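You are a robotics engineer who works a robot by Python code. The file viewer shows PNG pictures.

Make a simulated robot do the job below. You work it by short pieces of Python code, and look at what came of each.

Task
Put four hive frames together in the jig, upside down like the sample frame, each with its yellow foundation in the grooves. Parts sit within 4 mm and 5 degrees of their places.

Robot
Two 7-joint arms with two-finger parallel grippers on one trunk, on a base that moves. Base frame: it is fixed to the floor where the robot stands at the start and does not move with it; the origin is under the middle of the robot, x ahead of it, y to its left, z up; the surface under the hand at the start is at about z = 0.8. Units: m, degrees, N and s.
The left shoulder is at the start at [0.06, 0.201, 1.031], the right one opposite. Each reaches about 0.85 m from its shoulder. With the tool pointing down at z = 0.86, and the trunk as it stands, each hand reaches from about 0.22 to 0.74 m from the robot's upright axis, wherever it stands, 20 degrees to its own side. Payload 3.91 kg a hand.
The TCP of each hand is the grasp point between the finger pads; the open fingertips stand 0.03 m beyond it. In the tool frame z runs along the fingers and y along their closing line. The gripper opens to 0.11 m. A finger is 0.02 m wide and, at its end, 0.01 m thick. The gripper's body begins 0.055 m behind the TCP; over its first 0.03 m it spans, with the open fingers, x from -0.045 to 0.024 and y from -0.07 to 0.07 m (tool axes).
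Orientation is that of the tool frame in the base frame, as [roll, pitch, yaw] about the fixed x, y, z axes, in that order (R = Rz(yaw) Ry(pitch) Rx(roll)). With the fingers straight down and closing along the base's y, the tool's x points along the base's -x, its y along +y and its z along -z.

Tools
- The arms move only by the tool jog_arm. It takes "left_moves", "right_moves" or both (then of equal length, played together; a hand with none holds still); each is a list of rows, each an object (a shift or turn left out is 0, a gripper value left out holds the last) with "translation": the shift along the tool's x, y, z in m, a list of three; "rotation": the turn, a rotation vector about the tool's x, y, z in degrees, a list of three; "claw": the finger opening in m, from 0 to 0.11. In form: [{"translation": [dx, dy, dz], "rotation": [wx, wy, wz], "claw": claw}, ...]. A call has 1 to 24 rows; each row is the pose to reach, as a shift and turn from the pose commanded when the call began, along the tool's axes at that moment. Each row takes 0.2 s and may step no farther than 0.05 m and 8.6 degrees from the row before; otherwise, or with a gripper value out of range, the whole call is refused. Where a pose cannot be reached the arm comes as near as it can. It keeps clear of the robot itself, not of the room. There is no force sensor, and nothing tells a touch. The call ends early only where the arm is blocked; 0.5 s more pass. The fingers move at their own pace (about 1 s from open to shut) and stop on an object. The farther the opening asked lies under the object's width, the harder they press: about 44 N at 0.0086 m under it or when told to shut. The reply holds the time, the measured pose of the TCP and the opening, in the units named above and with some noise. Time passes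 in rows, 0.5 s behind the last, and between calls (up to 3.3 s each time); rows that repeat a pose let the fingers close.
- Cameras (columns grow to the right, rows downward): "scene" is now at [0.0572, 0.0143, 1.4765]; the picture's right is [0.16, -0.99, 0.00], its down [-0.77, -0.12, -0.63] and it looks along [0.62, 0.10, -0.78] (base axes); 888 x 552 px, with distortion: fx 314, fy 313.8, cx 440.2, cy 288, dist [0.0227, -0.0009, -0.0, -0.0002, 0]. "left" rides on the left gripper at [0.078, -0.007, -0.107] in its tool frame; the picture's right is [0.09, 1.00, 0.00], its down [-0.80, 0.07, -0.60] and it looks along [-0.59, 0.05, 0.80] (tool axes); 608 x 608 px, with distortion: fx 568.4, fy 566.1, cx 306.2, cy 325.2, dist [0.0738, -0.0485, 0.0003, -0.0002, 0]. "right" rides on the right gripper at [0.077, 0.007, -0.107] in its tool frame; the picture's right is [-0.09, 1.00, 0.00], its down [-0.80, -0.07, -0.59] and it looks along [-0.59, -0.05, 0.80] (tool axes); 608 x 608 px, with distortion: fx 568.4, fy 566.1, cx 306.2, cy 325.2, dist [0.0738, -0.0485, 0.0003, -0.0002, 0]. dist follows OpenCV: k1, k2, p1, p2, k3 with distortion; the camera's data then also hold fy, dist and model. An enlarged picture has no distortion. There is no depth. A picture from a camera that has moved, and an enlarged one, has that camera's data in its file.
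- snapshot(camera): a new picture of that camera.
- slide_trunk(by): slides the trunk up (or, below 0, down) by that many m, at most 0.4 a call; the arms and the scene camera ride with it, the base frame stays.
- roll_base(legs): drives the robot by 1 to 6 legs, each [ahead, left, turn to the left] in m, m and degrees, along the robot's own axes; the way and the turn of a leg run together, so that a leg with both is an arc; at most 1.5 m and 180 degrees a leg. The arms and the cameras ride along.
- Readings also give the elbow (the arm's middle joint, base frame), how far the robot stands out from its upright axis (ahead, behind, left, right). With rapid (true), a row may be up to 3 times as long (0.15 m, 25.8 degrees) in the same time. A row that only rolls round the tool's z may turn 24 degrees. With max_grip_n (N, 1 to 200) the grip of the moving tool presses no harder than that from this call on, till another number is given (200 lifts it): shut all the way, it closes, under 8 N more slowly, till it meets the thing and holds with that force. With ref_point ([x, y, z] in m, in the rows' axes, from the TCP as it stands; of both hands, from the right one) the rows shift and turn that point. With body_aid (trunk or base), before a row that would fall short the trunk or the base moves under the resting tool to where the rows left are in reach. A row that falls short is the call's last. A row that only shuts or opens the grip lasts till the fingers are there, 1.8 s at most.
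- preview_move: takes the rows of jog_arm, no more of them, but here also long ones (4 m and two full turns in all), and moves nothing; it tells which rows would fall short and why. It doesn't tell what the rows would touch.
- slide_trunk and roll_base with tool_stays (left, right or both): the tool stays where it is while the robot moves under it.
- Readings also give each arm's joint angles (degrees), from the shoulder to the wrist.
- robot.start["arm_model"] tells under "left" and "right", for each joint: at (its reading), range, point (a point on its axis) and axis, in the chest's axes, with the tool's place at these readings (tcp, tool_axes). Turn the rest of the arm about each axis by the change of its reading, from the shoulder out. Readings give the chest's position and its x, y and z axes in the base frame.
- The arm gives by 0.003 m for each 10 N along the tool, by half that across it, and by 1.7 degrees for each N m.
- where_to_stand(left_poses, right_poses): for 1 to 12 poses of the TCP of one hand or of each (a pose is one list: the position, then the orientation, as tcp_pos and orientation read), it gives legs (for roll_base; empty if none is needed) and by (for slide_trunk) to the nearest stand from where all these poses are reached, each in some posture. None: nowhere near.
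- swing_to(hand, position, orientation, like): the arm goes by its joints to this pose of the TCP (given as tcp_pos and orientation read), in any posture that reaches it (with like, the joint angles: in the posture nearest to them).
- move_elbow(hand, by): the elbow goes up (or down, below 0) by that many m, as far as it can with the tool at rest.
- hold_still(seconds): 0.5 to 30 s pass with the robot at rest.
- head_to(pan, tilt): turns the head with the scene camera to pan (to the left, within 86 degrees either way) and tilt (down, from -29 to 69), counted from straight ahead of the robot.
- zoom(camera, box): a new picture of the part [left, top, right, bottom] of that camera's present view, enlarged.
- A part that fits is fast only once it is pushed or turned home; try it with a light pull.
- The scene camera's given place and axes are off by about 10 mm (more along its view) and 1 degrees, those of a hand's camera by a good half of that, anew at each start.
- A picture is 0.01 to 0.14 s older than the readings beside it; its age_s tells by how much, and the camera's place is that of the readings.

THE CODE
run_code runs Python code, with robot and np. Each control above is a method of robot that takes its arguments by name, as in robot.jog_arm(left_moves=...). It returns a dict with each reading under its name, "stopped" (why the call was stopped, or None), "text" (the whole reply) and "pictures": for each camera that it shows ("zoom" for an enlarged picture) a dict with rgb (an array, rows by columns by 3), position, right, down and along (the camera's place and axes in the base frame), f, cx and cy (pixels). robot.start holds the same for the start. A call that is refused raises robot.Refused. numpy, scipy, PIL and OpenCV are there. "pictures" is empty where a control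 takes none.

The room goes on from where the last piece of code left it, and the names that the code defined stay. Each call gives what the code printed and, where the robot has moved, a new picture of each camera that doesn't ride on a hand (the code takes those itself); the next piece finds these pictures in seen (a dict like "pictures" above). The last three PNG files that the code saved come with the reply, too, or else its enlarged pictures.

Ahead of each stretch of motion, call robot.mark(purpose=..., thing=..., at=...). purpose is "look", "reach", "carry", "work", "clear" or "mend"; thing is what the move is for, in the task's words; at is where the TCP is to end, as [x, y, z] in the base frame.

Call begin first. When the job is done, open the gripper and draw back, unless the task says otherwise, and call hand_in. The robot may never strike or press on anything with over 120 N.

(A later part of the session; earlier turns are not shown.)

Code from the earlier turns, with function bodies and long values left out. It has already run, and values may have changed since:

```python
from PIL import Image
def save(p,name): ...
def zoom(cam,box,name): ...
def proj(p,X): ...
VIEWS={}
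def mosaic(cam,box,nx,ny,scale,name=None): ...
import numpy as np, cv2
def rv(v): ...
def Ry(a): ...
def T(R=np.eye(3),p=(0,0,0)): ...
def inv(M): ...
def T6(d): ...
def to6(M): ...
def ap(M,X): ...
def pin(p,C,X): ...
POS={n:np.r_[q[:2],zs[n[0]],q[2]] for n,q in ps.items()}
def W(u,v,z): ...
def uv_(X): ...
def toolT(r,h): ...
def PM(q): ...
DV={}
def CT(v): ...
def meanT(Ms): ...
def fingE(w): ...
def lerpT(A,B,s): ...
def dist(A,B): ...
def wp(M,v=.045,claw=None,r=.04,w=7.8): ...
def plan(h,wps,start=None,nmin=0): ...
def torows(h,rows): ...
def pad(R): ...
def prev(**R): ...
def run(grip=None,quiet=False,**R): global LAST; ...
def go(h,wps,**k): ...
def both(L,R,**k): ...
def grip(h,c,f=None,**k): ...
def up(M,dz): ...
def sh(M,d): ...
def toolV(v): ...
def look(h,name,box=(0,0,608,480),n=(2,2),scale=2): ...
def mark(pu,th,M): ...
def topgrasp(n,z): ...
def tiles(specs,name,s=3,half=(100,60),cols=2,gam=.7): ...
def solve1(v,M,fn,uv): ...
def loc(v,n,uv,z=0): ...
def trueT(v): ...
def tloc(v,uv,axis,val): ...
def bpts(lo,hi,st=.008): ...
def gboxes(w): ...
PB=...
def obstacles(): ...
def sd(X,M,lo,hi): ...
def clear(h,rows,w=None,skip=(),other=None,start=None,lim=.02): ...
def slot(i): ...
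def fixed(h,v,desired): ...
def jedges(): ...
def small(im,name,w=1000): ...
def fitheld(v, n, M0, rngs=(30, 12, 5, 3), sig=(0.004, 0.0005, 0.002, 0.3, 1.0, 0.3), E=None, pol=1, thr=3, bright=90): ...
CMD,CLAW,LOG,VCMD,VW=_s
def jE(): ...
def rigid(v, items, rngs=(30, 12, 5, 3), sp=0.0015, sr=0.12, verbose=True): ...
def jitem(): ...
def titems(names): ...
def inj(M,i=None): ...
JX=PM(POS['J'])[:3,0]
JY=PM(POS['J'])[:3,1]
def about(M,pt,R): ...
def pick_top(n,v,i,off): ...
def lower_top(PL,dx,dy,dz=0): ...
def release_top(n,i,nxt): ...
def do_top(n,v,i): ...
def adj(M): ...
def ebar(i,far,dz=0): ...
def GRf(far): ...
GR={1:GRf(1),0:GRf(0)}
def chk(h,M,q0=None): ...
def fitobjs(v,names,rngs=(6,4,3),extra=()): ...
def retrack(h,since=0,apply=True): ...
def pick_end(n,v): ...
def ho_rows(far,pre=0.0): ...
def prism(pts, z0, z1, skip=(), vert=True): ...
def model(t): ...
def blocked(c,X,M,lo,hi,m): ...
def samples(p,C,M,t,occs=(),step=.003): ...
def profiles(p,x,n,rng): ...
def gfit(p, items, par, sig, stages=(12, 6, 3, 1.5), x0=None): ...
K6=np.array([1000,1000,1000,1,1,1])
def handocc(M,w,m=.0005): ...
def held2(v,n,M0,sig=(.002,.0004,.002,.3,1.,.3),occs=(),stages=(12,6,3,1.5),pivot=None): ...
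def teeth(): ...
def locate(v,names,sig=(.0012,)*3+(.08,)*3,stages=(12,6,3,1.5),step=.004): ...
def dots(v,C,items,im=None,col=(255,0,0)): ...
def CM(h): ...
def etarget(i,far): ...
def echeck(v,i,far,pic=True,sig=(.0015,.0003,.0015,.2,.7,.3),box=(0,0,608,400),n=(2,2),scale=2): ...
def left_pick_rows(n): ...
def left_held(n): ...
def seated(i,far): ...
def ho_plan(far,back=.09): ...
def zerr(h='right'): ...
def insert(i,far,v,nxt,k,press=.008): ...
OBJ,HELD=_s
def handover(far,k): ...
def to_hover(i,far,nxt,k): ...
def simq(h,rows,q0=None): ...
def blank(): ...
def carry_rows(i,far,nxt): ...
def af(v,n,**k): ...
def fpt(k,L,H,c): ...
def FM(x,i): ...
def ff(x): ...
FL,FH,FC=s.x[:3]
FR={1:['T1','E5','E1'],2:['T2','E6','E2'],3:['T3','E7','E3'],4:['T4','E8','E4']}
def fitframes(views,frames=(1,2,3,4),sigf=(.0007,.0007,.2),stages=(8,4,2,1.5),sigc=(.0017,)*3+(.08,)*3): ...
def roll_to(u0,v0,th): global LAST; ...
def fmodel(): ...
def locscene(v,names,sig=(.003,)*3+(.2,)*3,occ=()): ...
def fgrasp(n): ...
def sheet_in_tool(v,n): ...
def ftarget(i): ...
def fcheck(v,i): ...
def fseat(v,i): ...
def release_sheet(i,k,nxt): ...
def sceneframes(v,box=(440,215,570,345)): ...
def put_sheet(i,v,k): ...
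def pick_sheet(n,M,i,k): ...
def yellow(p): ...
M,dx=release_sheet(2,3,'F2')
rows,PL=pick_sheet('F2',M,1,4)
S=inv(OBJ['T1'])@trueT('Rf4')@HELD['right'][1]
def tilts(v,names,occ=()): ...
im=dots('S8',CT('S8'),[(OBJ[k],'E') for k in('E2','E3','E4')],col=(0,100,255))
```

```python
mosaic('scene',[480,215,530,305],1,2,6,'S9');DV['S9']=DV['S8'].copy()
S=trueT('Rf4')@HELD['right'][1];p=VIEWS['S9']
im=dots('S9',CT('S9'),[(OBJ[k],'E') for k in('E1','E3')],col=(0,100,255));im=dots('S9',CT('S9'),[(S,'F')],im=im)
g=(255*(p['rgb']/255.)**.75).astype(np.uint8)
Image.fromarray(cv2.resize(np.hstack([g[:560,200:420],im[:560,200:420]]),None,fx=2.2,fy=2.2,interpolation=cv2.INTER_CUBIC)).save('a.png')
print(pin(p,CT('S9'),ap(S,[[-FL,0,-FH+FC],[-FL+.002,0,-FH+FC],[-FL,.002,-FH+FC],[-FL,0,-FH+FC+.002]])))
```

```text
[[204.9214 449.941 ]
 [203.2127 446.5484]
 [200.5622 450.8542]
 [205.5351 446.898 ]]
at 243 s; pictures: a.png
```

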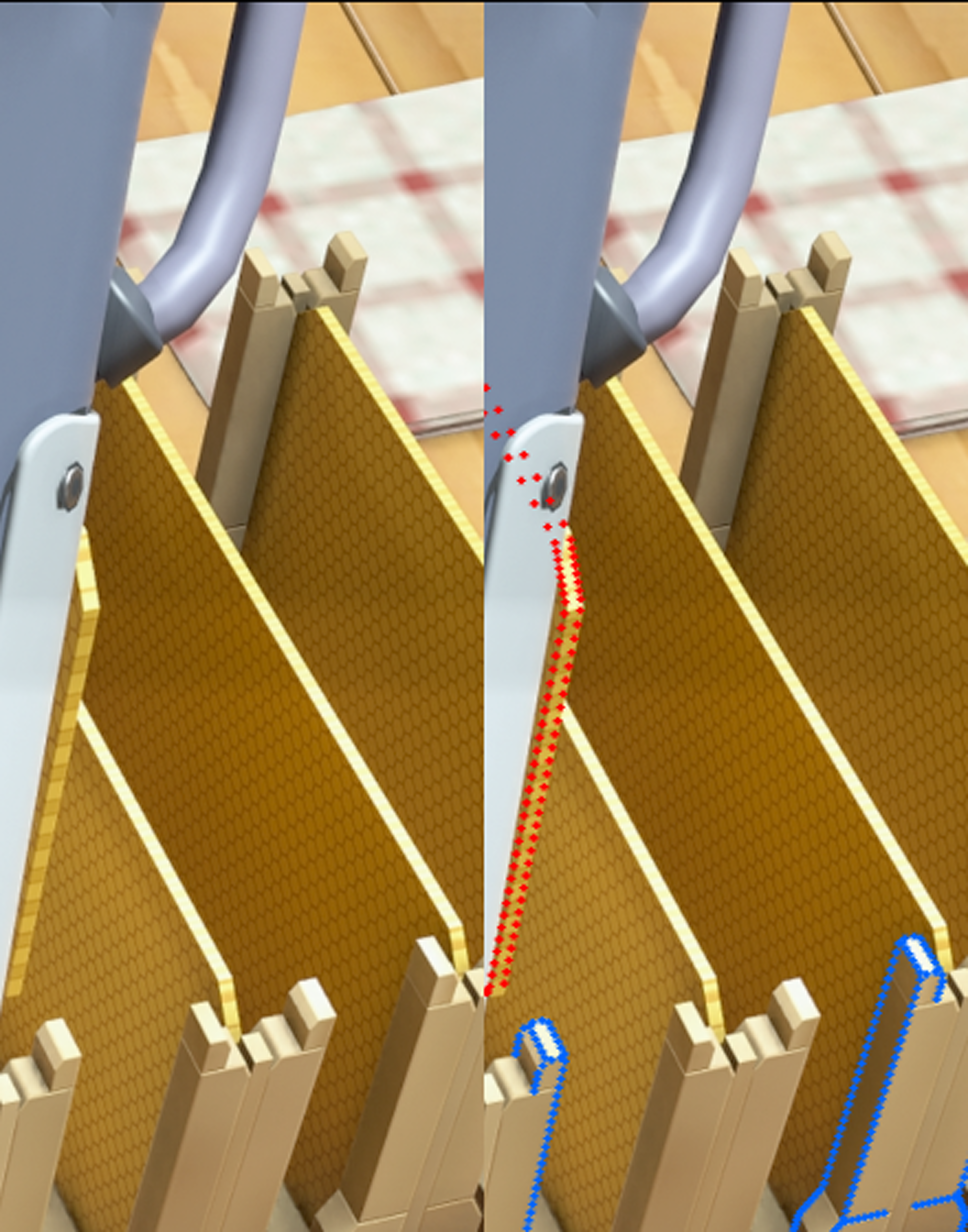

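```python
i=1;Pn=ftarget(i)@inv(HELD['right'][1]);off=trueT('Rf4')[:3,3]-VCMD['Rf4'][:3,3];print(uv_(off))
PL=sh(Pn,-off+.0008*JX);mark('work','foundation 4',PL)
run(right=[(up(PL,z),None) for z in(.133,.126,.118,.110,.100)])
assert zerr()<.0045
mosaic('scene',[480,240,560,320],1,2,6,'S10');DV['S10']=DV['S8'].copy();locscene('S10',['E3','E4'],sig=(.002,)*3+(.1,)*3)
im=dots('S10',CT('S10'),[(OBJ[k],'E') for k in('E1','E2','E3')],col=(0,100,255))
Image.fromarray(cv2.resize(im[150:520,150:550],None,fx=2,fy=2,interpolation=cv2.INTER_CUBIC)).save('a.png')
```

```text
[ 0.0012  0.     -0.0011]
right t 244.8 uvz [ 0.7285 -0.2222  1.0626] err [ 0.8  1.3 -0. ] [-0.1  0.2 -0.1] w 0.0021 [75.7, 21.9, -9.8, 72.6, 1.9, 66.0, -29.7]
S10 [-0.13  0.34 -0.23 -0.01  0.02  0.03] 206 0.95
at 245 s; pictures: scene, a.png
```

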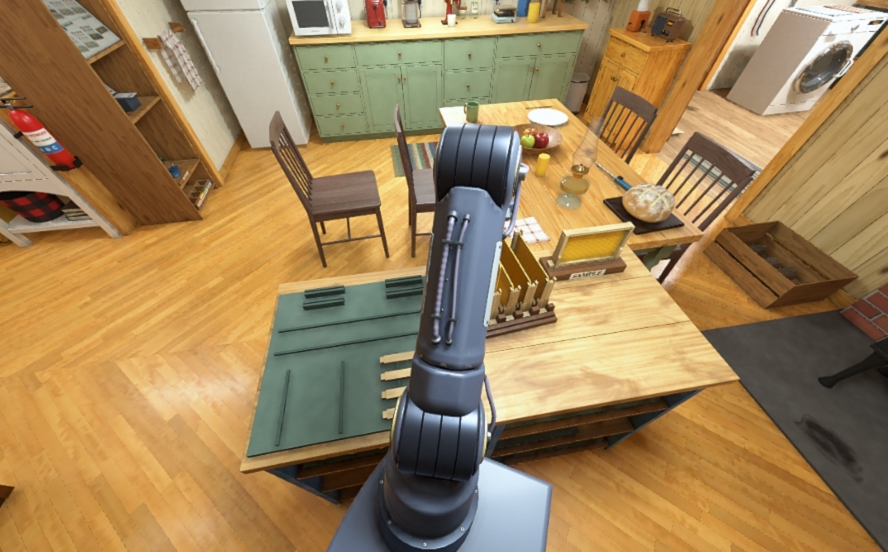

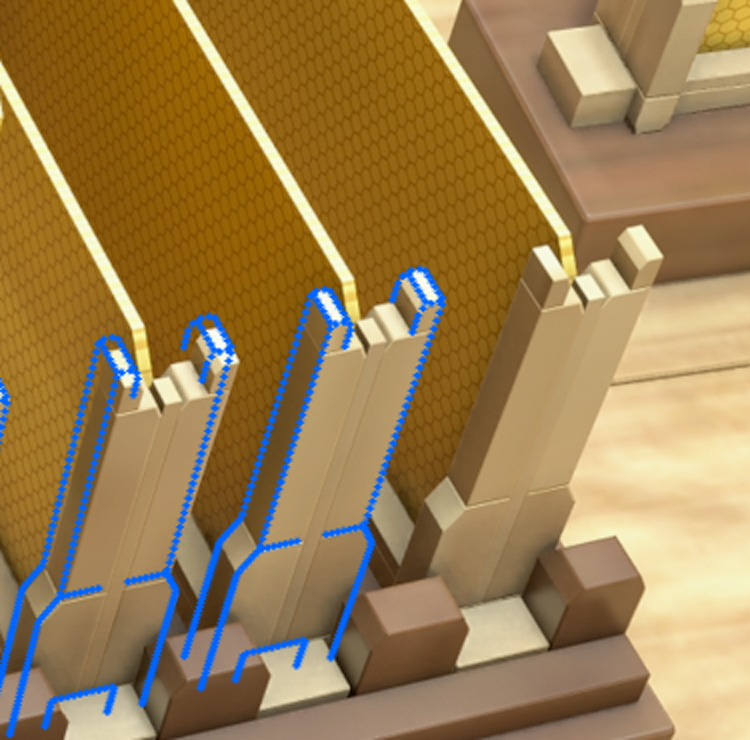

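```python
run(right=[(up(PL,z),None) for z in(.088,.07,.05,.032,.018,.008,.001,-.004)]);fseat('Rf4c',1)
mosaic('scene',[470,255,540,330],1,2,6,'S11');DV['S11']=DV['S8'].copy();locscene('S11',['E3','E4'],sig=(.002,)*3+(.1,)*3)
im=dots('S11',CT('S11'),[(OBJ[k],'E') for k in('E1','E2','E3')],col=(0,100,255))
Image.fromarray(cv2.resize(im[100:480,150:500],None,fx=2,fy=2,interpolation=cv2.INTER_CUBIC)).save('b.png')
```

```text
right t 246.7 uvz [ 0.7275 -0.2219  0.9622] err [-0.1  1.6  3.6] [ 0.   0.2 -0.1] w 0.0021 [76.6, 31.2, -9.6, 76.6, 3.7, 52.7, -30.7]
Rf4c cam-cmd [-0.22  1.18  5.05] [-0.09  0.14 -0.1 ]
Rf4c dv [-0.9   0.8   0.23 -0.   -0.01 -0.01] sd [0.34 0.63 0.66] n 31 q0.98 true-cmd [0.57 0.26 5.35] [-0.07  0.14 -0.11]
bottom corners [[-102.49, 0.26, -1.3], [102.29, 0.64, -1.8]] rot [0.07 0.14 0.11]
S11 [-0.09  0.08  0.06 -0.    0.01  0.01] 134 0.95
at 247 s; pictures: scene, a.png, b.png
```

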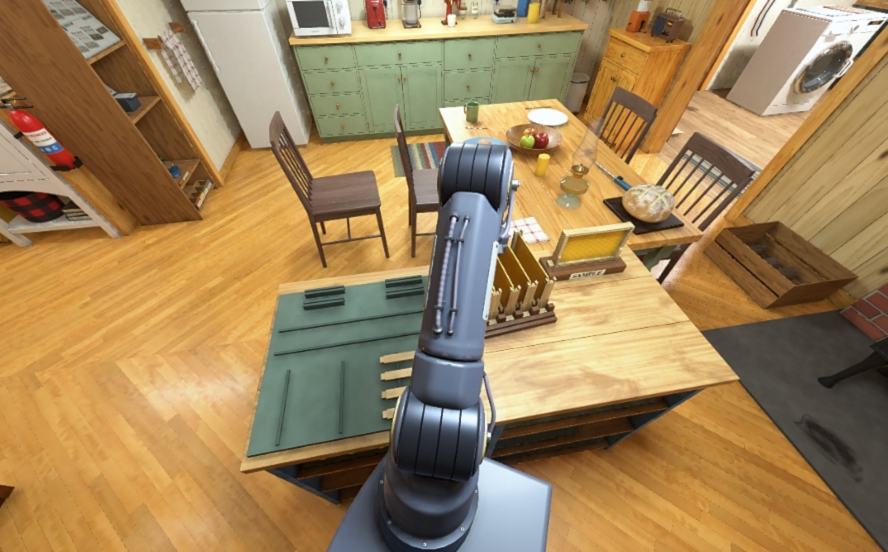

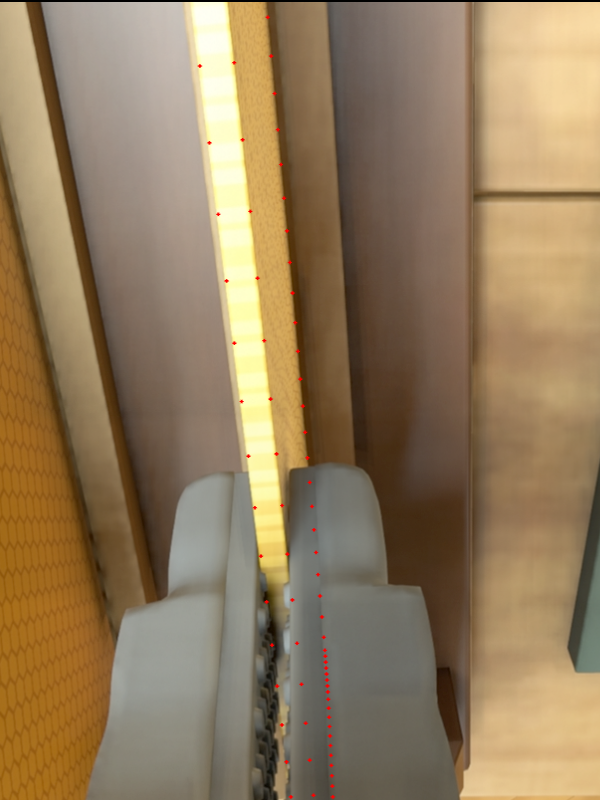

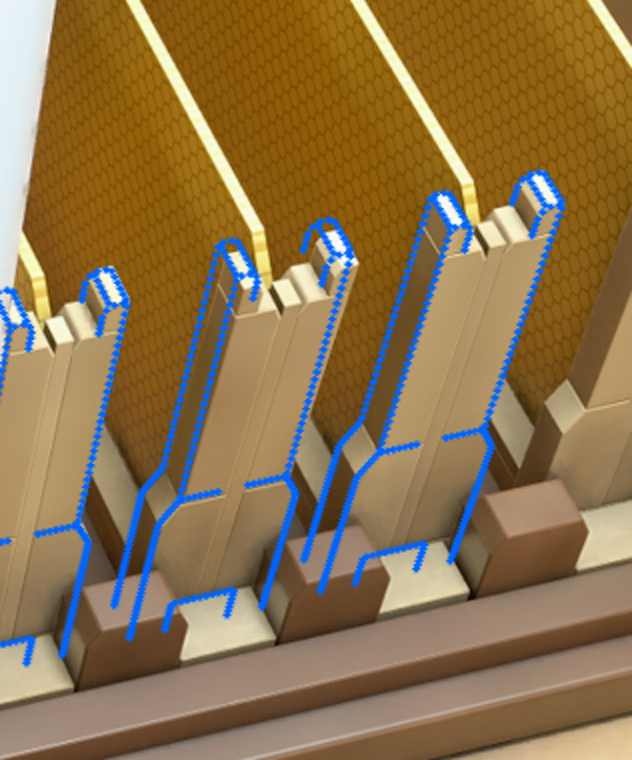

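```python
release_sheet(1,4,None)
P=CMD['right'];G2=OBJ['E2']@T(GR[0][:3,:3],[.124,0,-.005]);G2=sh(G2,-.0035*JX-W(.001,0,0));H=up(G2,.045);mark('mend','near end bar of frame 2',G2)
rows=plan('right',[wp(up(P,.055),v=.035,r=.02),wp(up(H,.012),r=.012,claw=.039),wp(H,v=.02)]);print(clear('right',rows,w=.039));run(right=rows,grip=200)
look('right','RE2',n=(3,3),scale=3);locate('RE2',['E1','E3','E4','T1','T2','T3','T4']);tilts('RE2',['E1','E2','E3','E4'])
im=dots('RE2',CT('RE2'),[(OBJ[k],'E') for k in('E1','E2','E3')],col=(0,100,255));Image.fromarray(im[:800,300:1500]).save('a.png')
```

```text
{'hand-E2': (14.2, 6), 'hand-E3': (15.0, 6), 'hand-E1': (16.0, 6), 'hand-F2': (17.9, 1)}
right t 249.4 uvz [ 0.6239 -0.2855  1.0045] err [-0.1  0.   1.3] [-0.   0.2  0. ] w 0.039 [87.7, 18.6, -11.8, 91.5, 8.4, 50.8, -47.4]
RE2 cam-cmd [-1.46  0.13  2.13] [-0.06  0.19 -0.01]
RE2 dv [-0.56  0.15  1.22  0.02 -0.09  0.04] sd [0.12 0.17 0.13] n 347 q0.76 true-cmd [-0.65 -0.65  1.22] [-0.01  0.22  0.08]
E1 top shift (up,across,inward) [ 0.41  0.04 -0.08] [ 0.41  0.17 -0.12  0.09 -0.02 -0.07] sd [0.19 0.11 0.07] 134 0.86
E2 top shift (up,across,inward) [ 0.81 -0.55 -3.95] [ 1.   -0.39 -0.56 -0.09  1.61 -0.07] sd [0.24 0.12 0.06] 105 0.74
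E3 top shift (up,across,inward) [ 0.55 -0.32 -0.5 ] [ 0.55 -0.3  -0.47 -0.13  0.01 -0.01] sd [0.2  0.13 0.1 ] 124 0.85
E4 top shift (up,across,inward) [ 0.15 -0.17 -0.01] [ 0.15  0.02 -0.04  0.08 -0.01 -0.1 ] sd [0.22 0.26 0.29] 84 0.95
at 249 s; pictures: scene, a.png
```

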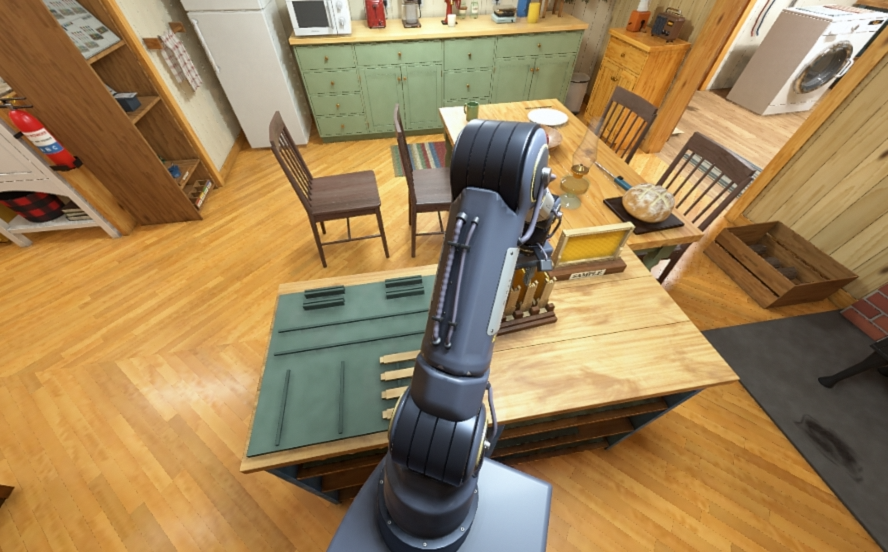

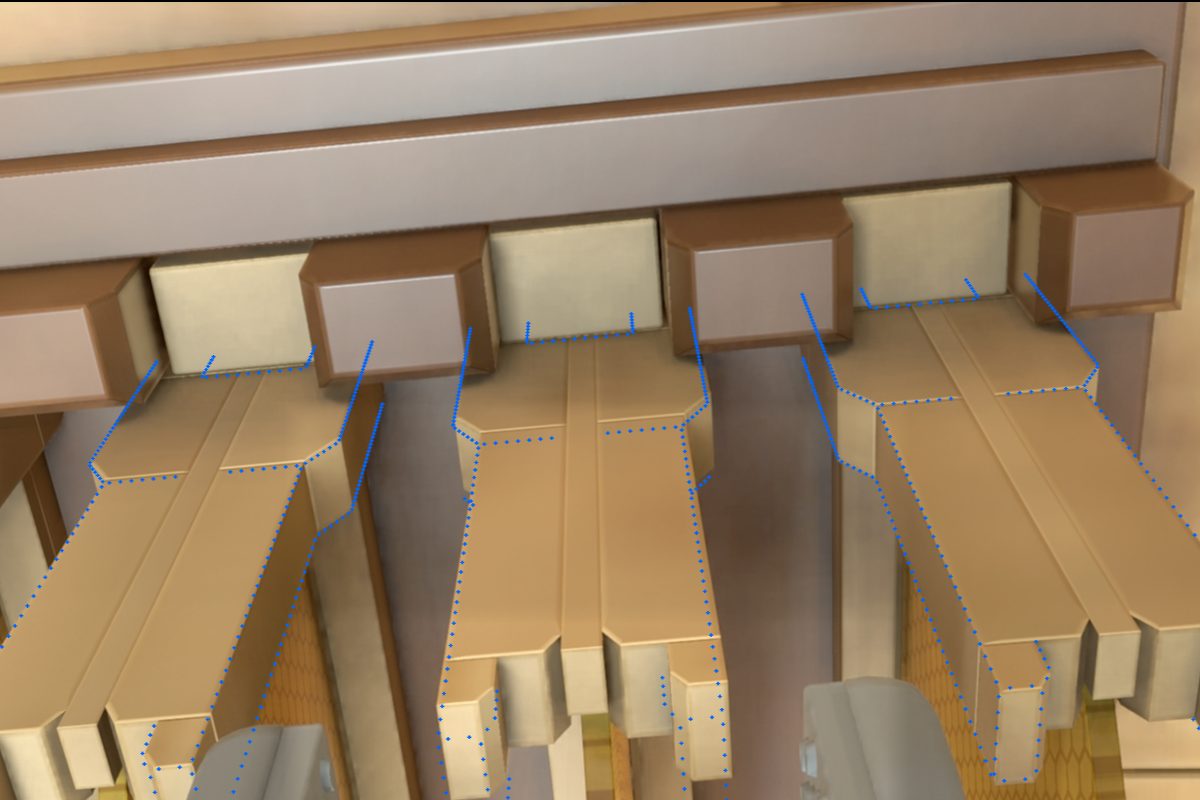

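```python
Gr=T(GR[0][:3,:3],[.124,0,-.005]);E2n=OBJ['E2']@T(p=[0,-.0003,-.0003]);E2t=E2n@T(Ry(1.6))
off=trueT('RE2')[:3,3]-VCMD['RE2'][:3,3]
Ga=sh(E2t@Gr,-off);Gb=sh(E2n@Gr,-off);print(to6(inv(Ga)@Gb)*K6)
go('right',[wp(up(Ga,.02),v=.025,r=.005),wp(Ga,v=.02)],quiet=True);grip('right',.012)
run(right=[(lerpT(Ga,Gb,.6),None),(Gb,None),(up(Gb,-.005),None),(up(Gb,-.009),None)])
look('right','RE2b',n=(2,2),scale=2);locate('RE2b',['E1','E3','T1','T2','T3']);_w=VW['RE2b'];tilts('RE2b',['E1','E2','E3'])
run(right=[(up(Gb,-.003),None),(Gb,None),(Gb,.039)])
look('right','RE2c',n=(2,2),scale=2);locate('RE2c',['E1','E3','T1','T2','T3']);tilts('RE2c',['E1','E2','E3'])
im=dots('RE2c',CT('RE2c'),[(OBJ[k],'E') for k in('E1','E2','E3')],col=(0,100,255));Image.fromarray(im[:700,150:1050]).save('a.png')
```

```text
[-3.4642  0.     -0.0913 -0.      1.6    -0.    ]
right t 251.6 uvz [ 0.6263 -0.2844  0.9602] err [0.9 0.2 3.4] [-0.   0.2 -0.1] w 0.0263 [88.7, 23.4, -10.6, 93.4, 11.4, 43.0, -49.8]
right t 252.6 uvz [ 0.6306 -0.2836  0.9593] err [ 1.8  0.7 11.3] [ 0.   0.1 -0.1] w 0.0263 [87.5, 24.7, -11.4, 91.2, 10.0, 45.1, -47.9]
RE2b cam-cmd [ 0.23  0.46 12.28] [-0.03  0.18  0.07]
RE2b dv [-0.58 -0.42  1.29  0.01 -0.05  0.  ] sd [0.11 0.13 0.09] n 239 q0.63 true-cmd [ 0.64 -0.24 10.98] [0.01 0.19 0.1 ]
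E1 top shift (up,across,inward) [ 0.74  0.08 -0.12] [ 0.74  0.18 -0.24  0.06 -0.06 -0.05] sd [0.17 0.1  0.06] 136 0.83
E2 top shift (up,across,inward) [ 0.82 -0.56 -0.7 ] [ 0.83 -0.46 -0.4  -0.13  0.14 -0.04] sd [0.23 0.13 0.06] 67 0.82
E3 top shift (up,across,inward) [ 0.45 -0.6  -0.83] [ 0.46 -0.28 -0.5  -0.12  0.16 -0.15] sd [0.18 0.11 0.09] 129 0.81
right t 253.7 uvz [ 0.6314 -0.2821  0.9585] err [2.5 2.2 1.5] [ 0.2 -0.1 -0.1] w 0.0393 [87.2, 24.2, -11.4, 92.0, 10.0, 44.4, -47.8]
RE2c cam-cmd [2.44 2.02 2.64] [ 0.09 -0.07  0.03]
RE2c dv [-0.53 -1.25  0.15 -0.04 -0.06  0.02] sd [0.12 0.17 0.14] n 207 q0.63 true-cmd [1.61 1.35 1.82] [ 0.13 -0.11  0.09]
E1 top shift (up,across,inward) [ 0.85 -0.06  0.12] [ 0.84  0.08  0.02  0.18 -0.04 -0.07] sd [0.19 0.11 0.08] 109 0.82
E2 top shift (up,across,inward) [ 1.59 -0.79 -1.87] [ 1.68 -0.75 -0.03 -0.23  0.87 -0.01] sd [0.22 0.1  0.05] 105 0.83
E3 top shift (up,across,inward) [ 1.02 -0.5  -0.63] [ 1.04 -0.28 -0.33 -0.18  0.14 -0.1 ] sd [0.18 0.13 0.11] 106 0.81
at 254 s; pictures: scene, a.png
```

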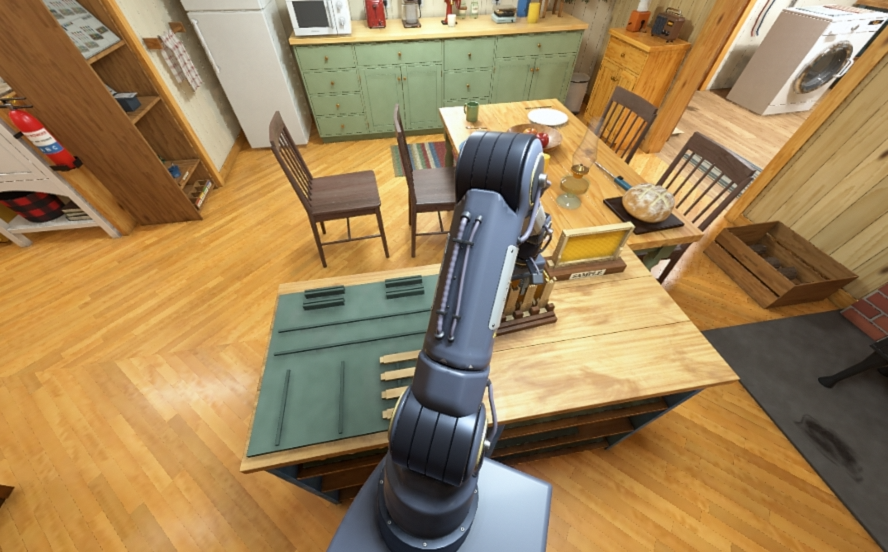

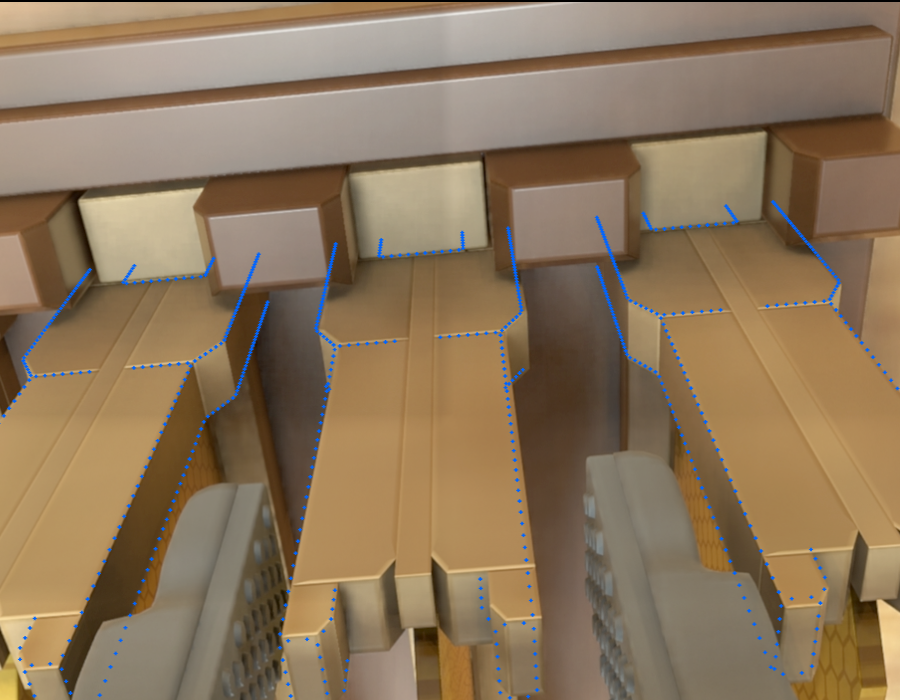

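```python
G0=sh(CMD['right'],-.001*JY);root=ap(OBJ['E2'],[0,0,-.005]);G1=about(G0,root,rv(JY*np.radians(1.7)));print(to6(inv(G0)@G1)*K6)
run(right=[(G0,.012)]*4,quiet=True)
run(right=[(lerpT(G0,G1,.6),None),(G1,None),(up(G1,-.004),None),(up(G1,-.006),None)])
look('right','RE2d',n=(2,2),scale=2);locate('RE2d',['E1','E3','T1','T2','T3']);tilts('RE2d',['E1','E2','E3'])
run(right=[(up(G1,-.002),None),(G1,None),(G1,.039)])
look('right','RE2e',n=(2,2),scale=2);locate('RE2e',['E1','E3','T1','T2','T3']);tilts('RE2e',['E1','E2','E3'])
im=dots('RE2e',CT('RE2e'),[(OBJ[k],'E') for k in('E1','E2','E3')],col=(0,100,255));Image.fromarray(im[:700,150:1050]).save('a.png')
```

```text
[-3.6422 -0.0006  0.066  -0.0003  1.7    -0.    ]
right t 256.2 uvz [ 0.6336 -0.2833  0.9591] err [1.1 1.7 8.2] [-0.1  0.  -0.1] w 0.0262 [86.6, 25.7, -12.0, 89.4, 9.0, 47.1, -46.6]
RE2d cam-cmd [ 1.06 -0.81  6.35] [-0.27 -0.04  0.01]
RE2d dv [ 1.    0.3  -0.74 -0.04 -0.09  0.05] sd [0.1  0.13 0.1 ] n 241 q0.66 true-cmd [ 0.96 -0.01  7.19] [-0.23 -0.07  0.11]
E1 top shift (up,across,inward) [-0.28  0.31 -0.45] [-0.28  0.19 -0.3  -0.08  0.07  0.06] sd [0.17 0.11 0.07] 135 0.81
E2 top shift (up,across,inward) [0.81 0.19 2.43] [ 0.73  0.03 -0.07 -0.01 -1.19  0.07] sd [0.24 0.22 0.07] 69 0.74
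E3 top shift (up,across,inward) [ 0.83 -0.61 -0.91] [ 0.84 -0.27 -0.68 -0.13  0.11 -0.16] sd [0.17 0.1  0.08] 129 0.82
right t 257.4 uvz [ 0.6338 -0.2835  0.9573] err [1.3 1.5 0.4] [ 0.2  0.1 -0.1] w 0.039 [86.2, 25.5, -12.3, 89.8, 8.5, 46.7, -46.1]
RE2e cam-cmd [0.67 0.51 1.2 ] [0.04 0.11 0.02]
RE2e dv [-0.51 -0.41  1.01  0.01 -0.14 -0.02] sd [0.12 0.14 0.12] n 214 q0.63 true-cmd [ 0.9  -0.31  0.13] [0.15 0.13 0.09]
E1 top shift (up,across,inward) [ 0.35  0.06 -0.09] [ 0.34  0.15 -0.17  0.1  -0.04 -0.04] sd [0.18 0.1  0.07] 122 0.85
E2 top shift (up,across,inward) [ 0.79 -0.15 -5.47] [ 1.11  0.02 -0.26  0.04  2.47 -0.08] sd [0.25 0.17 0.05] 105 0.67
E3 top shift (up,across,inward) [ 0.39 -0.93 -1.03] [ 0.42 -0.17 -0.32 -0.04  0.34 -0.36] sd [0.18 0.13 0.11] 107 0.83
at 257 s; pictures: scene, a.png
```

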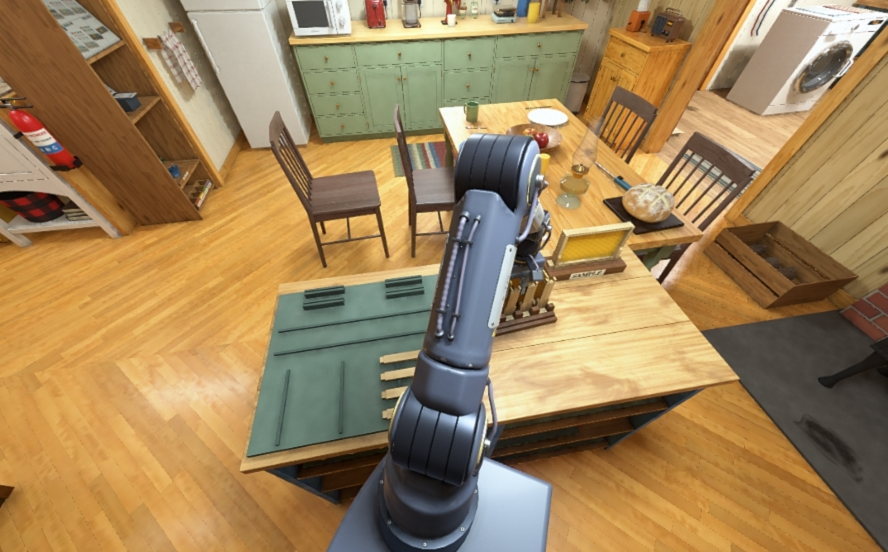

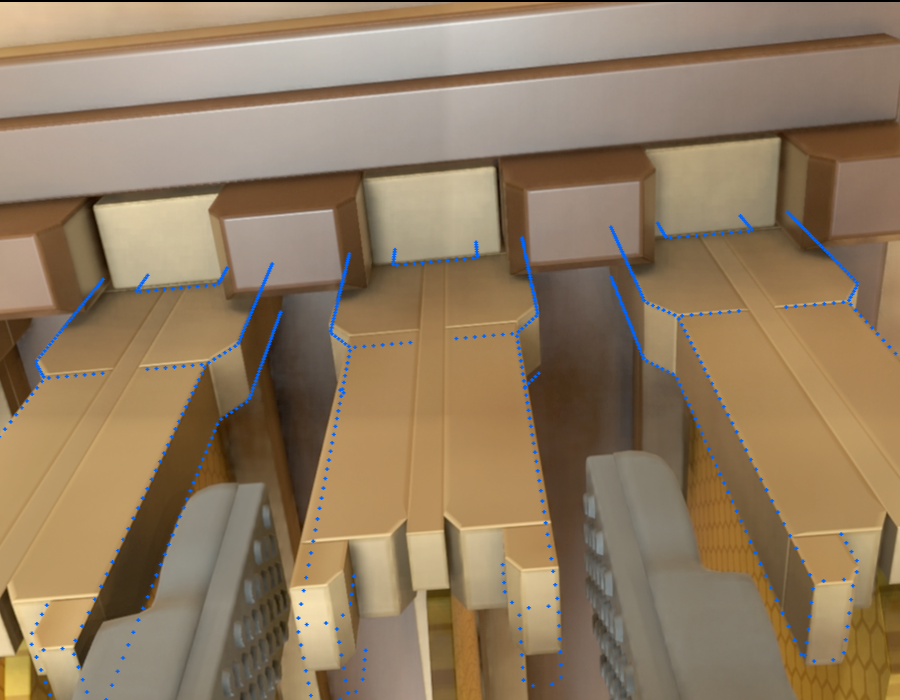

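```python
look('right','RE2f',n=(2,2),scale=2);locate('RE2f',['E1','E3','T1','T2','T3']);tilts('RE2f',['E1','E2','E3'])
a1=robot.zoom(camera='right',box=[230,70,360,200]);print(a1.get('text'));save(a1['pictures']['zoom'],'a.png')
zoom('scene',[488,275,538,325],'b.png')
```

```text
RE2f cam-cmd [0.67 0.51 1.2 ] [0.04 0.11 0.02]
RE2f dv [-0.51 -0.41  1.    0.01 -0.14 -0.01] sd [0.12 0.14 0.11] n 214 q0.63 true-cmd [ 0.9  -0.31  0.14] [0.15 0.13 0.09]
E1 top shift (up,across,inward) [ 0.35  0.06 -0.09] [ 0.35  0.15 -0.18  0.09 -0.05 -0.05] sd [0.18 0.1  0.07] 122 0.85
E2 top shift (up,across,inward) [ 0.87 -0.15 -5.48] [ 1.2   0.02 -0.26  0.07  2.47 -0.08] sd [0.24 0.17 0.05] 105 0.68
E3 top shift (up,across,inward) [ 0.38 -0.92 -1.03] [ 0.41 -0.17 -0.31 -0.05  0.34 -0.36] sd [0.18 0.13 0.11] 107 0.83
4.70 times; it has an f, cx and cy of its own
at 257 s; pictures: a.png, b.png
```

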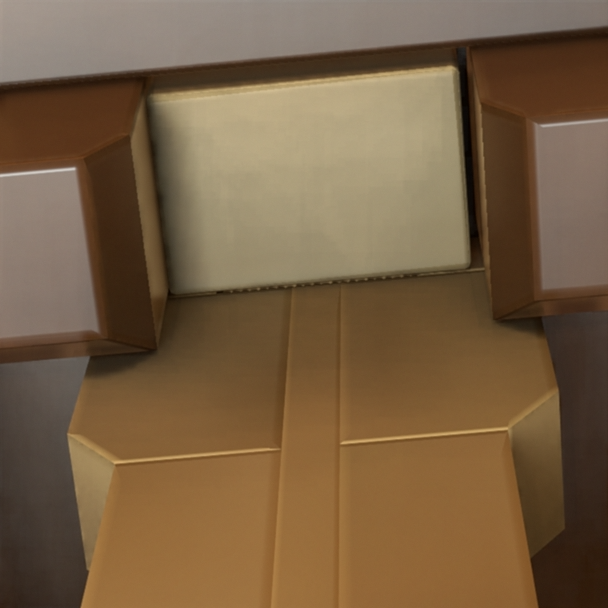

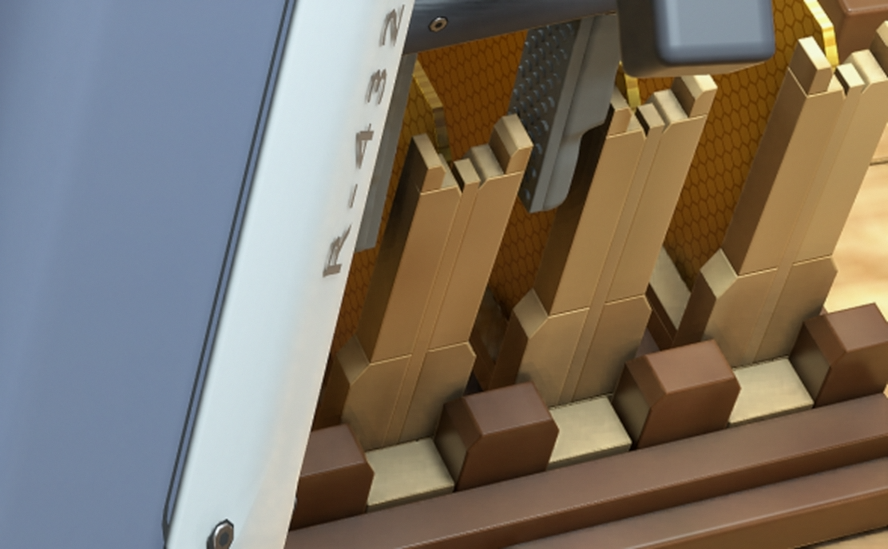

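```python
off=trueT('RE2f')[:3,3]-VCMD['RE2f'][:3,3];off[2]=.001
E2n=OBJ['E2']@T(p=[0,-.0002,-.0002]);Ga=sh(E2n@T(Ry(2.47))@Gr,-off-.001*JX*-1*0);Gb=sh(E2n@Gr,-off)
run(right=[(lerpT(CMD['right'],Ga,.6),None),(Ga,None)],quiet=True);grip('right',.012,quiet=True)
run(right=[(lerpT(Ga,Gb,.5),None),(Gb,None),(Gb,None)])
look('right','RE2g',n=(2,2),scale=2);locate('RE2g',['E1','E3','T1','T2','T3']);tilts('RE2g',['E1','E2','E3'])
j0=robot.zoom(camera='right',box=[230,70,360,200])['pictures']['zoom']['rgb']
run(right=[(up(Gb,-z),None) for z in(.005,.01,.015)])
look('right','RE2h',n=(2,2),scale=2);locate('RE2h',['E1','E3','T1','T2','T3']);tilts('RE2h',['E1','E2','E3'])
j1=robot.zoom(camera='right',box=[230,70,360,200])['pictures']['zoom']['rgb']
run(right=[(up(Gb,z),None) for z in(-.006,0,.004)])
j2=robot.zoom(camera='right',box=[230,70,360,200])['pictures']['zoom']['rgb']
Image.fromarray(np.hstack([j[:480,60:560] for j in(j0,j1,j2)])).save('a.png');zoom('scene',[488,275,538,325],'b.png');
```

```text
right t 259.7 uvz [ 0.629  -0.2839  0.9591] err [1.6 0.8 1.9] [-0.   0.1  0. ] w 0.0263 [87.5, 24.4, -11.5, 91.8, 10.2, 44.8, -48.2]
RE2g cam-cmd [1.53 1.56 1.7 ] [-0.06  0.07  0.03]
RE2g dv [-1.41 -0.25 -0.31  0.01 -0.08  0.05] sd [0.11 0.15 0.12] n 235 q0.63 true-cmd [ 1.12 -0.03  1.78] [-0.02  0.09  0.11]
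E1 top shift (up,across,inward) [ 0.22  0.1  -0.2 ] [0.23 0.08 0.03 0.04 0.11 0.01] sd [0.18 0.12 0.07] 136 0.78
E2 top shift (up,across,inward) [ 0.87 -0.51  0.68] [ 0.86 -0.03  0.36 -0.05 -0.15 -0.23] sd [0.25 0.18 0.07] 65 0.64
E3 top shift (up,across,inward) [ 1.22 -0.52 -0.74] [ 1.23 -0.31 -0.42 -0.19  0.15 -0.09] sd [0.18 0.12 0.09] 128 0.79
right t 260.6 uvz [ 0.6304 -0.2848  0.9577] err [ 3.  -0.1 15.5] [ 0.2 -0.2 -0.1] w 0.0263 [87.7, 24.9, -11.4, 91.4, 10.5, 44.3, -48.4]
RE2h cam-cmd [ 2.97 -0.32 16.44] [ 0.15 -0.31 -0.08]
RE2h dv [ 0.08 -1.84 -0.43  0.04 -0.11  0.08] sd [0.11 0.14 0.1 ] n 237 q0.64 true-cmd [ 1.16 -0.49 15.63] [ 0.18 -0.27  0.05]
E1 top shift (up,across,inward) [ 0.7  -0.02  0.  ] [ 0.7   0.16 -0.07  0.21 -0.03 -0.09] sd [0.18 0.11 0.06] 135 0.79
E2 top shift (up,across,inward) [1.07 0.14 0.78] [ 1.06 -0.02  0.44 -0.09 -0.16  0.08] sd [0.24 0.16 0.06] 63 0.79
E3 top shift (up,across,inward) [ 0.95 -0.52 -0.71] [ 0.96 -0.31 -0.37 -0.15  0.16 -0.09] sd [0.18 0.12 0.09] 126 0.82
right t 261.6 uvz [ 0.6282 -0.2855  0.9614] err [ 0.8 -0.8  0.2] [-0. -0.  0.] w 0.0263 [87.6, 23.9, -11.6, 91.9, 10.3, 45.0, -48.4]
at 262 s; pictures: scene, a.png, b.png
```

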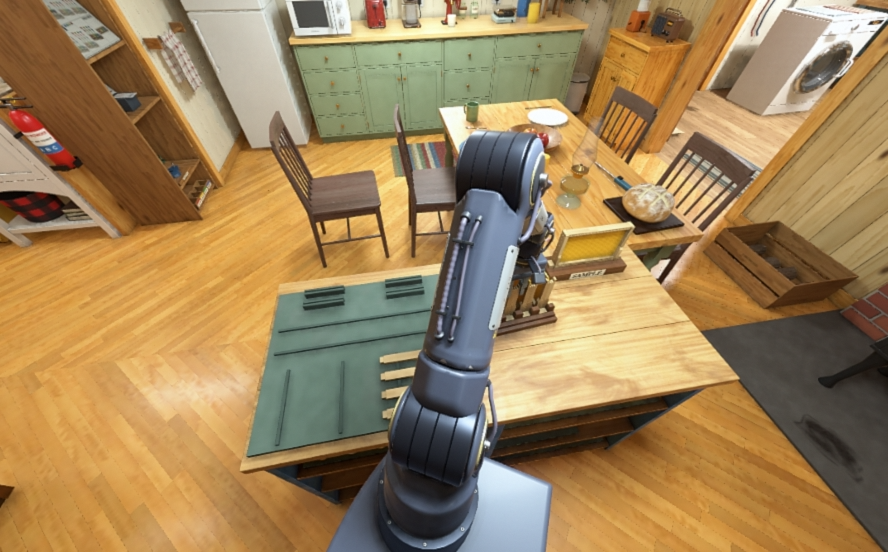

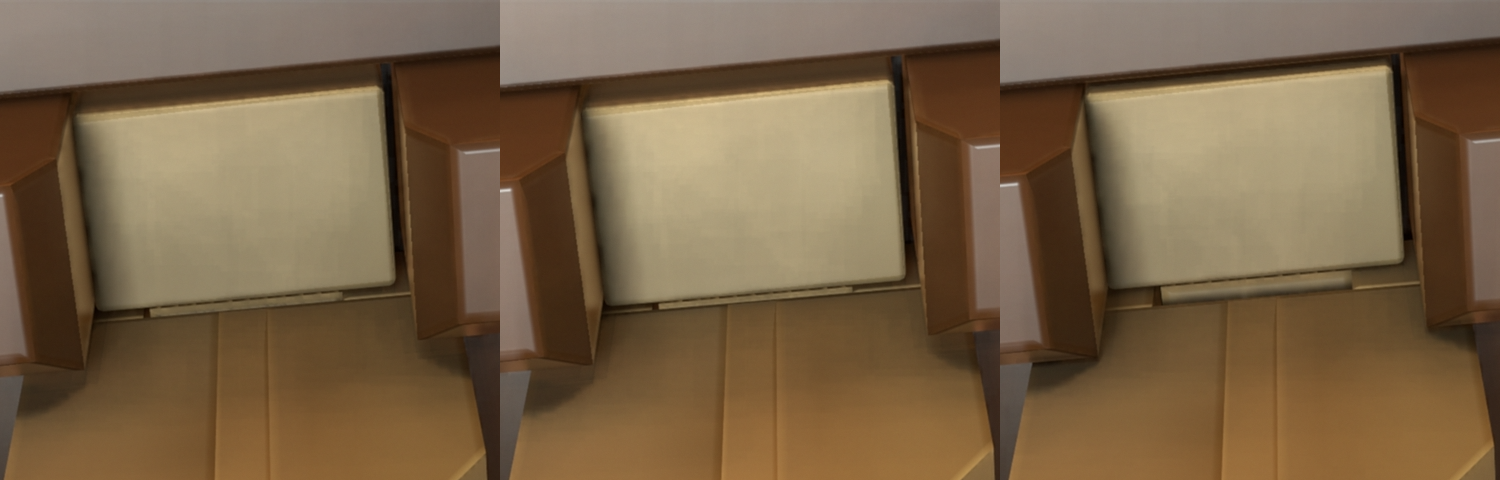

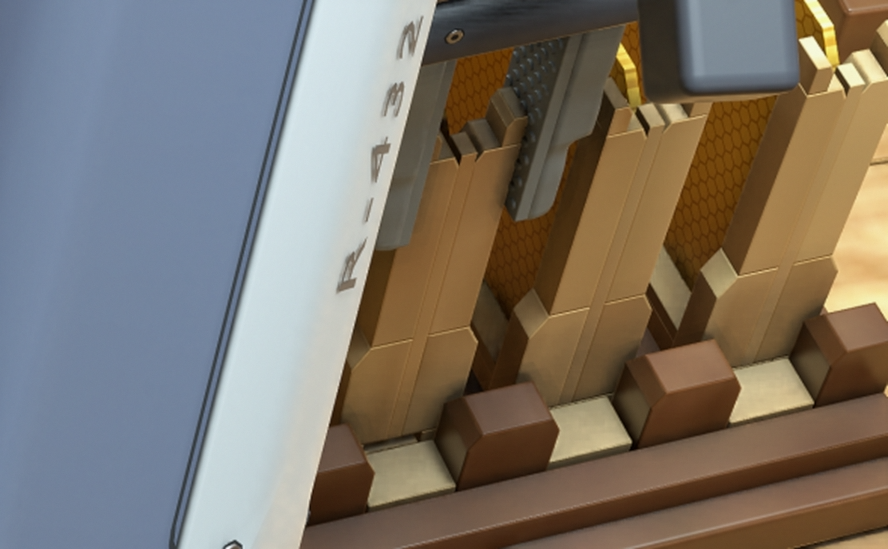

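```python
Gc=sh(Gb,-.0005*JX)
run(right=[(up(Gc,.001),None),(up(Gc,-.001),None),(up(Gc,-.001),None),(up(Gc,-.001),.03),(up(Gc,-.001),.034),(up(Gc,-.001),.039)])
look('right','RE2i',n=(2,2),scale=2);locate('RE2i',['E1','E3','T1','T2','T3']);tilts('RE2i',['E1','E2','E3'])
im=dots('RE2i',CT('RE2i'),[(OBJ[k],'E') for k in('E1','E2','E3')],col=(0,100,255));Image.fromarray(im[:800,150:1050]).save('a.png')
```

```text
right t 263.0 uvz [ 0.6296 -0.284   0.9572] err [2.7 0.8 1. ] [ 0.3  0.2 -0.1] w 0.039 [87.3, 24.4, -11.7, 92.0, 10.1, 44.4, -48.1]
RE2i cam-cmd [0.96 1.72 1.77] [0.13 0.26 0.02]
RE2i dv [-1.74  0.14  0.79  0.03 -0.1  -0.  ] sd [0.13 0.16 0.12] n 192 q0.62 true-cmd [ 1.48 -0.24  1.18] [0.21 0.3  0.08]
E1 top shift (up,across,inward) [ 0.52  0.02 -0.  ] [ 0.51  0.09 -0.2   0.15 -0.09 -0.04] sd [0.19 0.11 0.08] 113 0.82
E2 top shift (up,across,inward) [ 0.19 -0.72 -1.29] [ 0.24 -0.59 -0.18  0.06  0.53 -0.07] sd [0.24 0.12 0.05] 105 0.77
E3 top shift (up,across,inward) [ 0.58 -0.63 -0.76] [ 0.6  -0.21 -0.45 -0.14  0.15 -0.19] sd [0.19 0.15 0.13] 101 0.8
at 263 s; pictures: scene, a.png
```

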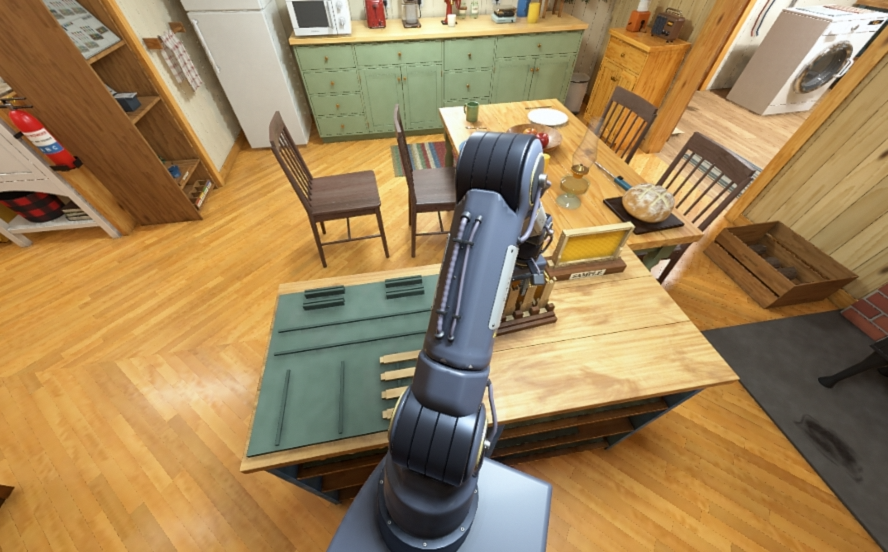

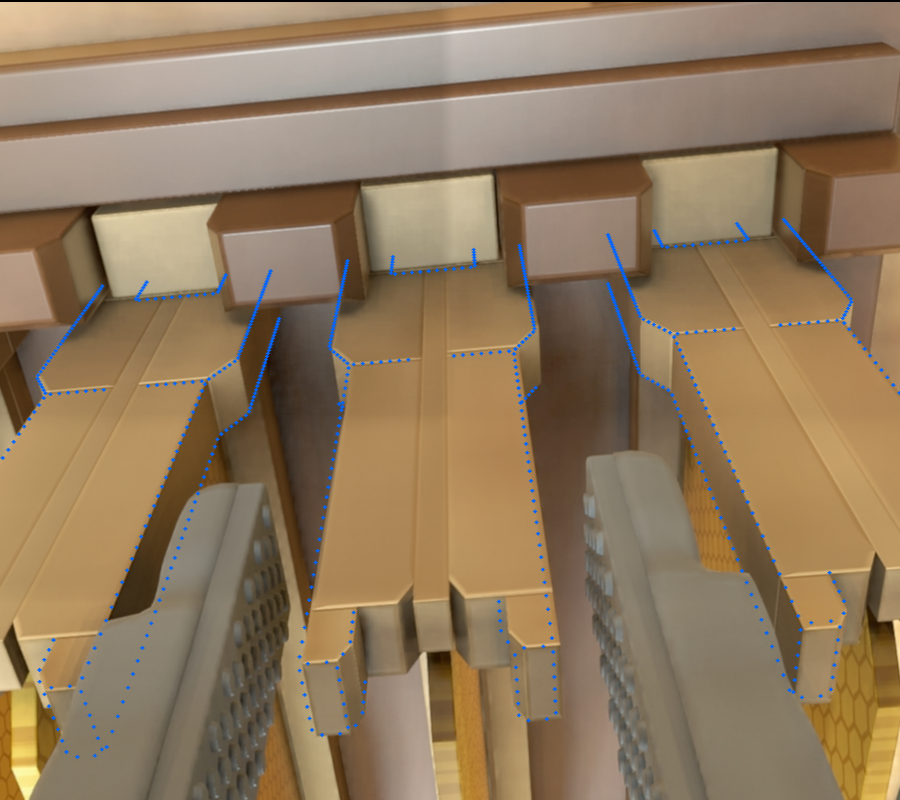

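```python
P=CMD['right'];mark('clear','near end bar of frame 2',up(P,.07))
rows=plan('right',[wp(up(P,.07),v=.03)]);run(right=rows,quiet=True)
robot.mark(purpose='reach',thing='bottom bar 1',at=[0.555,-0.01,0.85])
roll_to(.056,-.08,25)
LAST=robot.head_to(pan=-36,tilt=52);LOG0=len(LOG);OLDV=set(VCMD)
p=look('right','RB1',n=(1,1),scale=1);CMD['right']=sh(meanT([toolV('RB1'),toolT(LAST,'right')]),[0,0,-.0005]);CMD['left']=toolT(LAST,'left');del VCMD['RB1']
S_=LAST['pictures']['scene'];x=proj(S_,ap(PM(POS['J']),[[a,b,c] for a in(-.15,.15) for b in(-.12,.12) for c in(0,.145)]));bx=np.r_[x.min(0)-3,x.max(0)+3].astype(int).tolist();print(bx)
mosaic('scene',bx,2,2,6,'S12');DV['S12']=np.zeros(6);locscene('S12',[k for k in OBJ if k[0] in 'ET'])
for i in FR: print(i);tilts('S12',FR[i][1:3])
im=dots('S12',CT('S12'),[],col=(0,100,255));Image.fromarray(cv2.resize(im[:,100:-100],None,fx=1.4,fy=1.4,interpolation=cv2.INTER_CUBIC)).save('a.png')
```

```text
[-0.0718 -0.0813] -34.99999999999999
left [ 3.35  5.98 -0.22  0.    0.    0.2 ] [0.3206 0.3719 1.1368]
right [ 4.15  4.6  -2.5   0.2   0.1   0.11] [ 0.3438 -0.6702  1.0262]
None [0.0682, -0.0761, 31.6] [ 0.0583 -0.0839  0.    ]
RB1 cam-cmd [-1.65  6.29  1.97] [ 0.19  0.12 -0.08]
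Traceback (most recent call last):
  File "code96", line 8, in <module>
    S_=LAST['pictures']['scene'];x=proj(S_,ap(PM(POS['J']),[[a,b,c] for a in(-.15,.15) for b in(-.12,.12) for c in(0,.145)]));bx=np.r_[x.min(0)-3,x.max(0)+3].astype(int).tolist();print(bx)
       ~~~~~~~~~~~~~~~~^^^^^^^^^
KeyError: 'scene'
at 268 s; pictures: scene, 788_zoom.png
```

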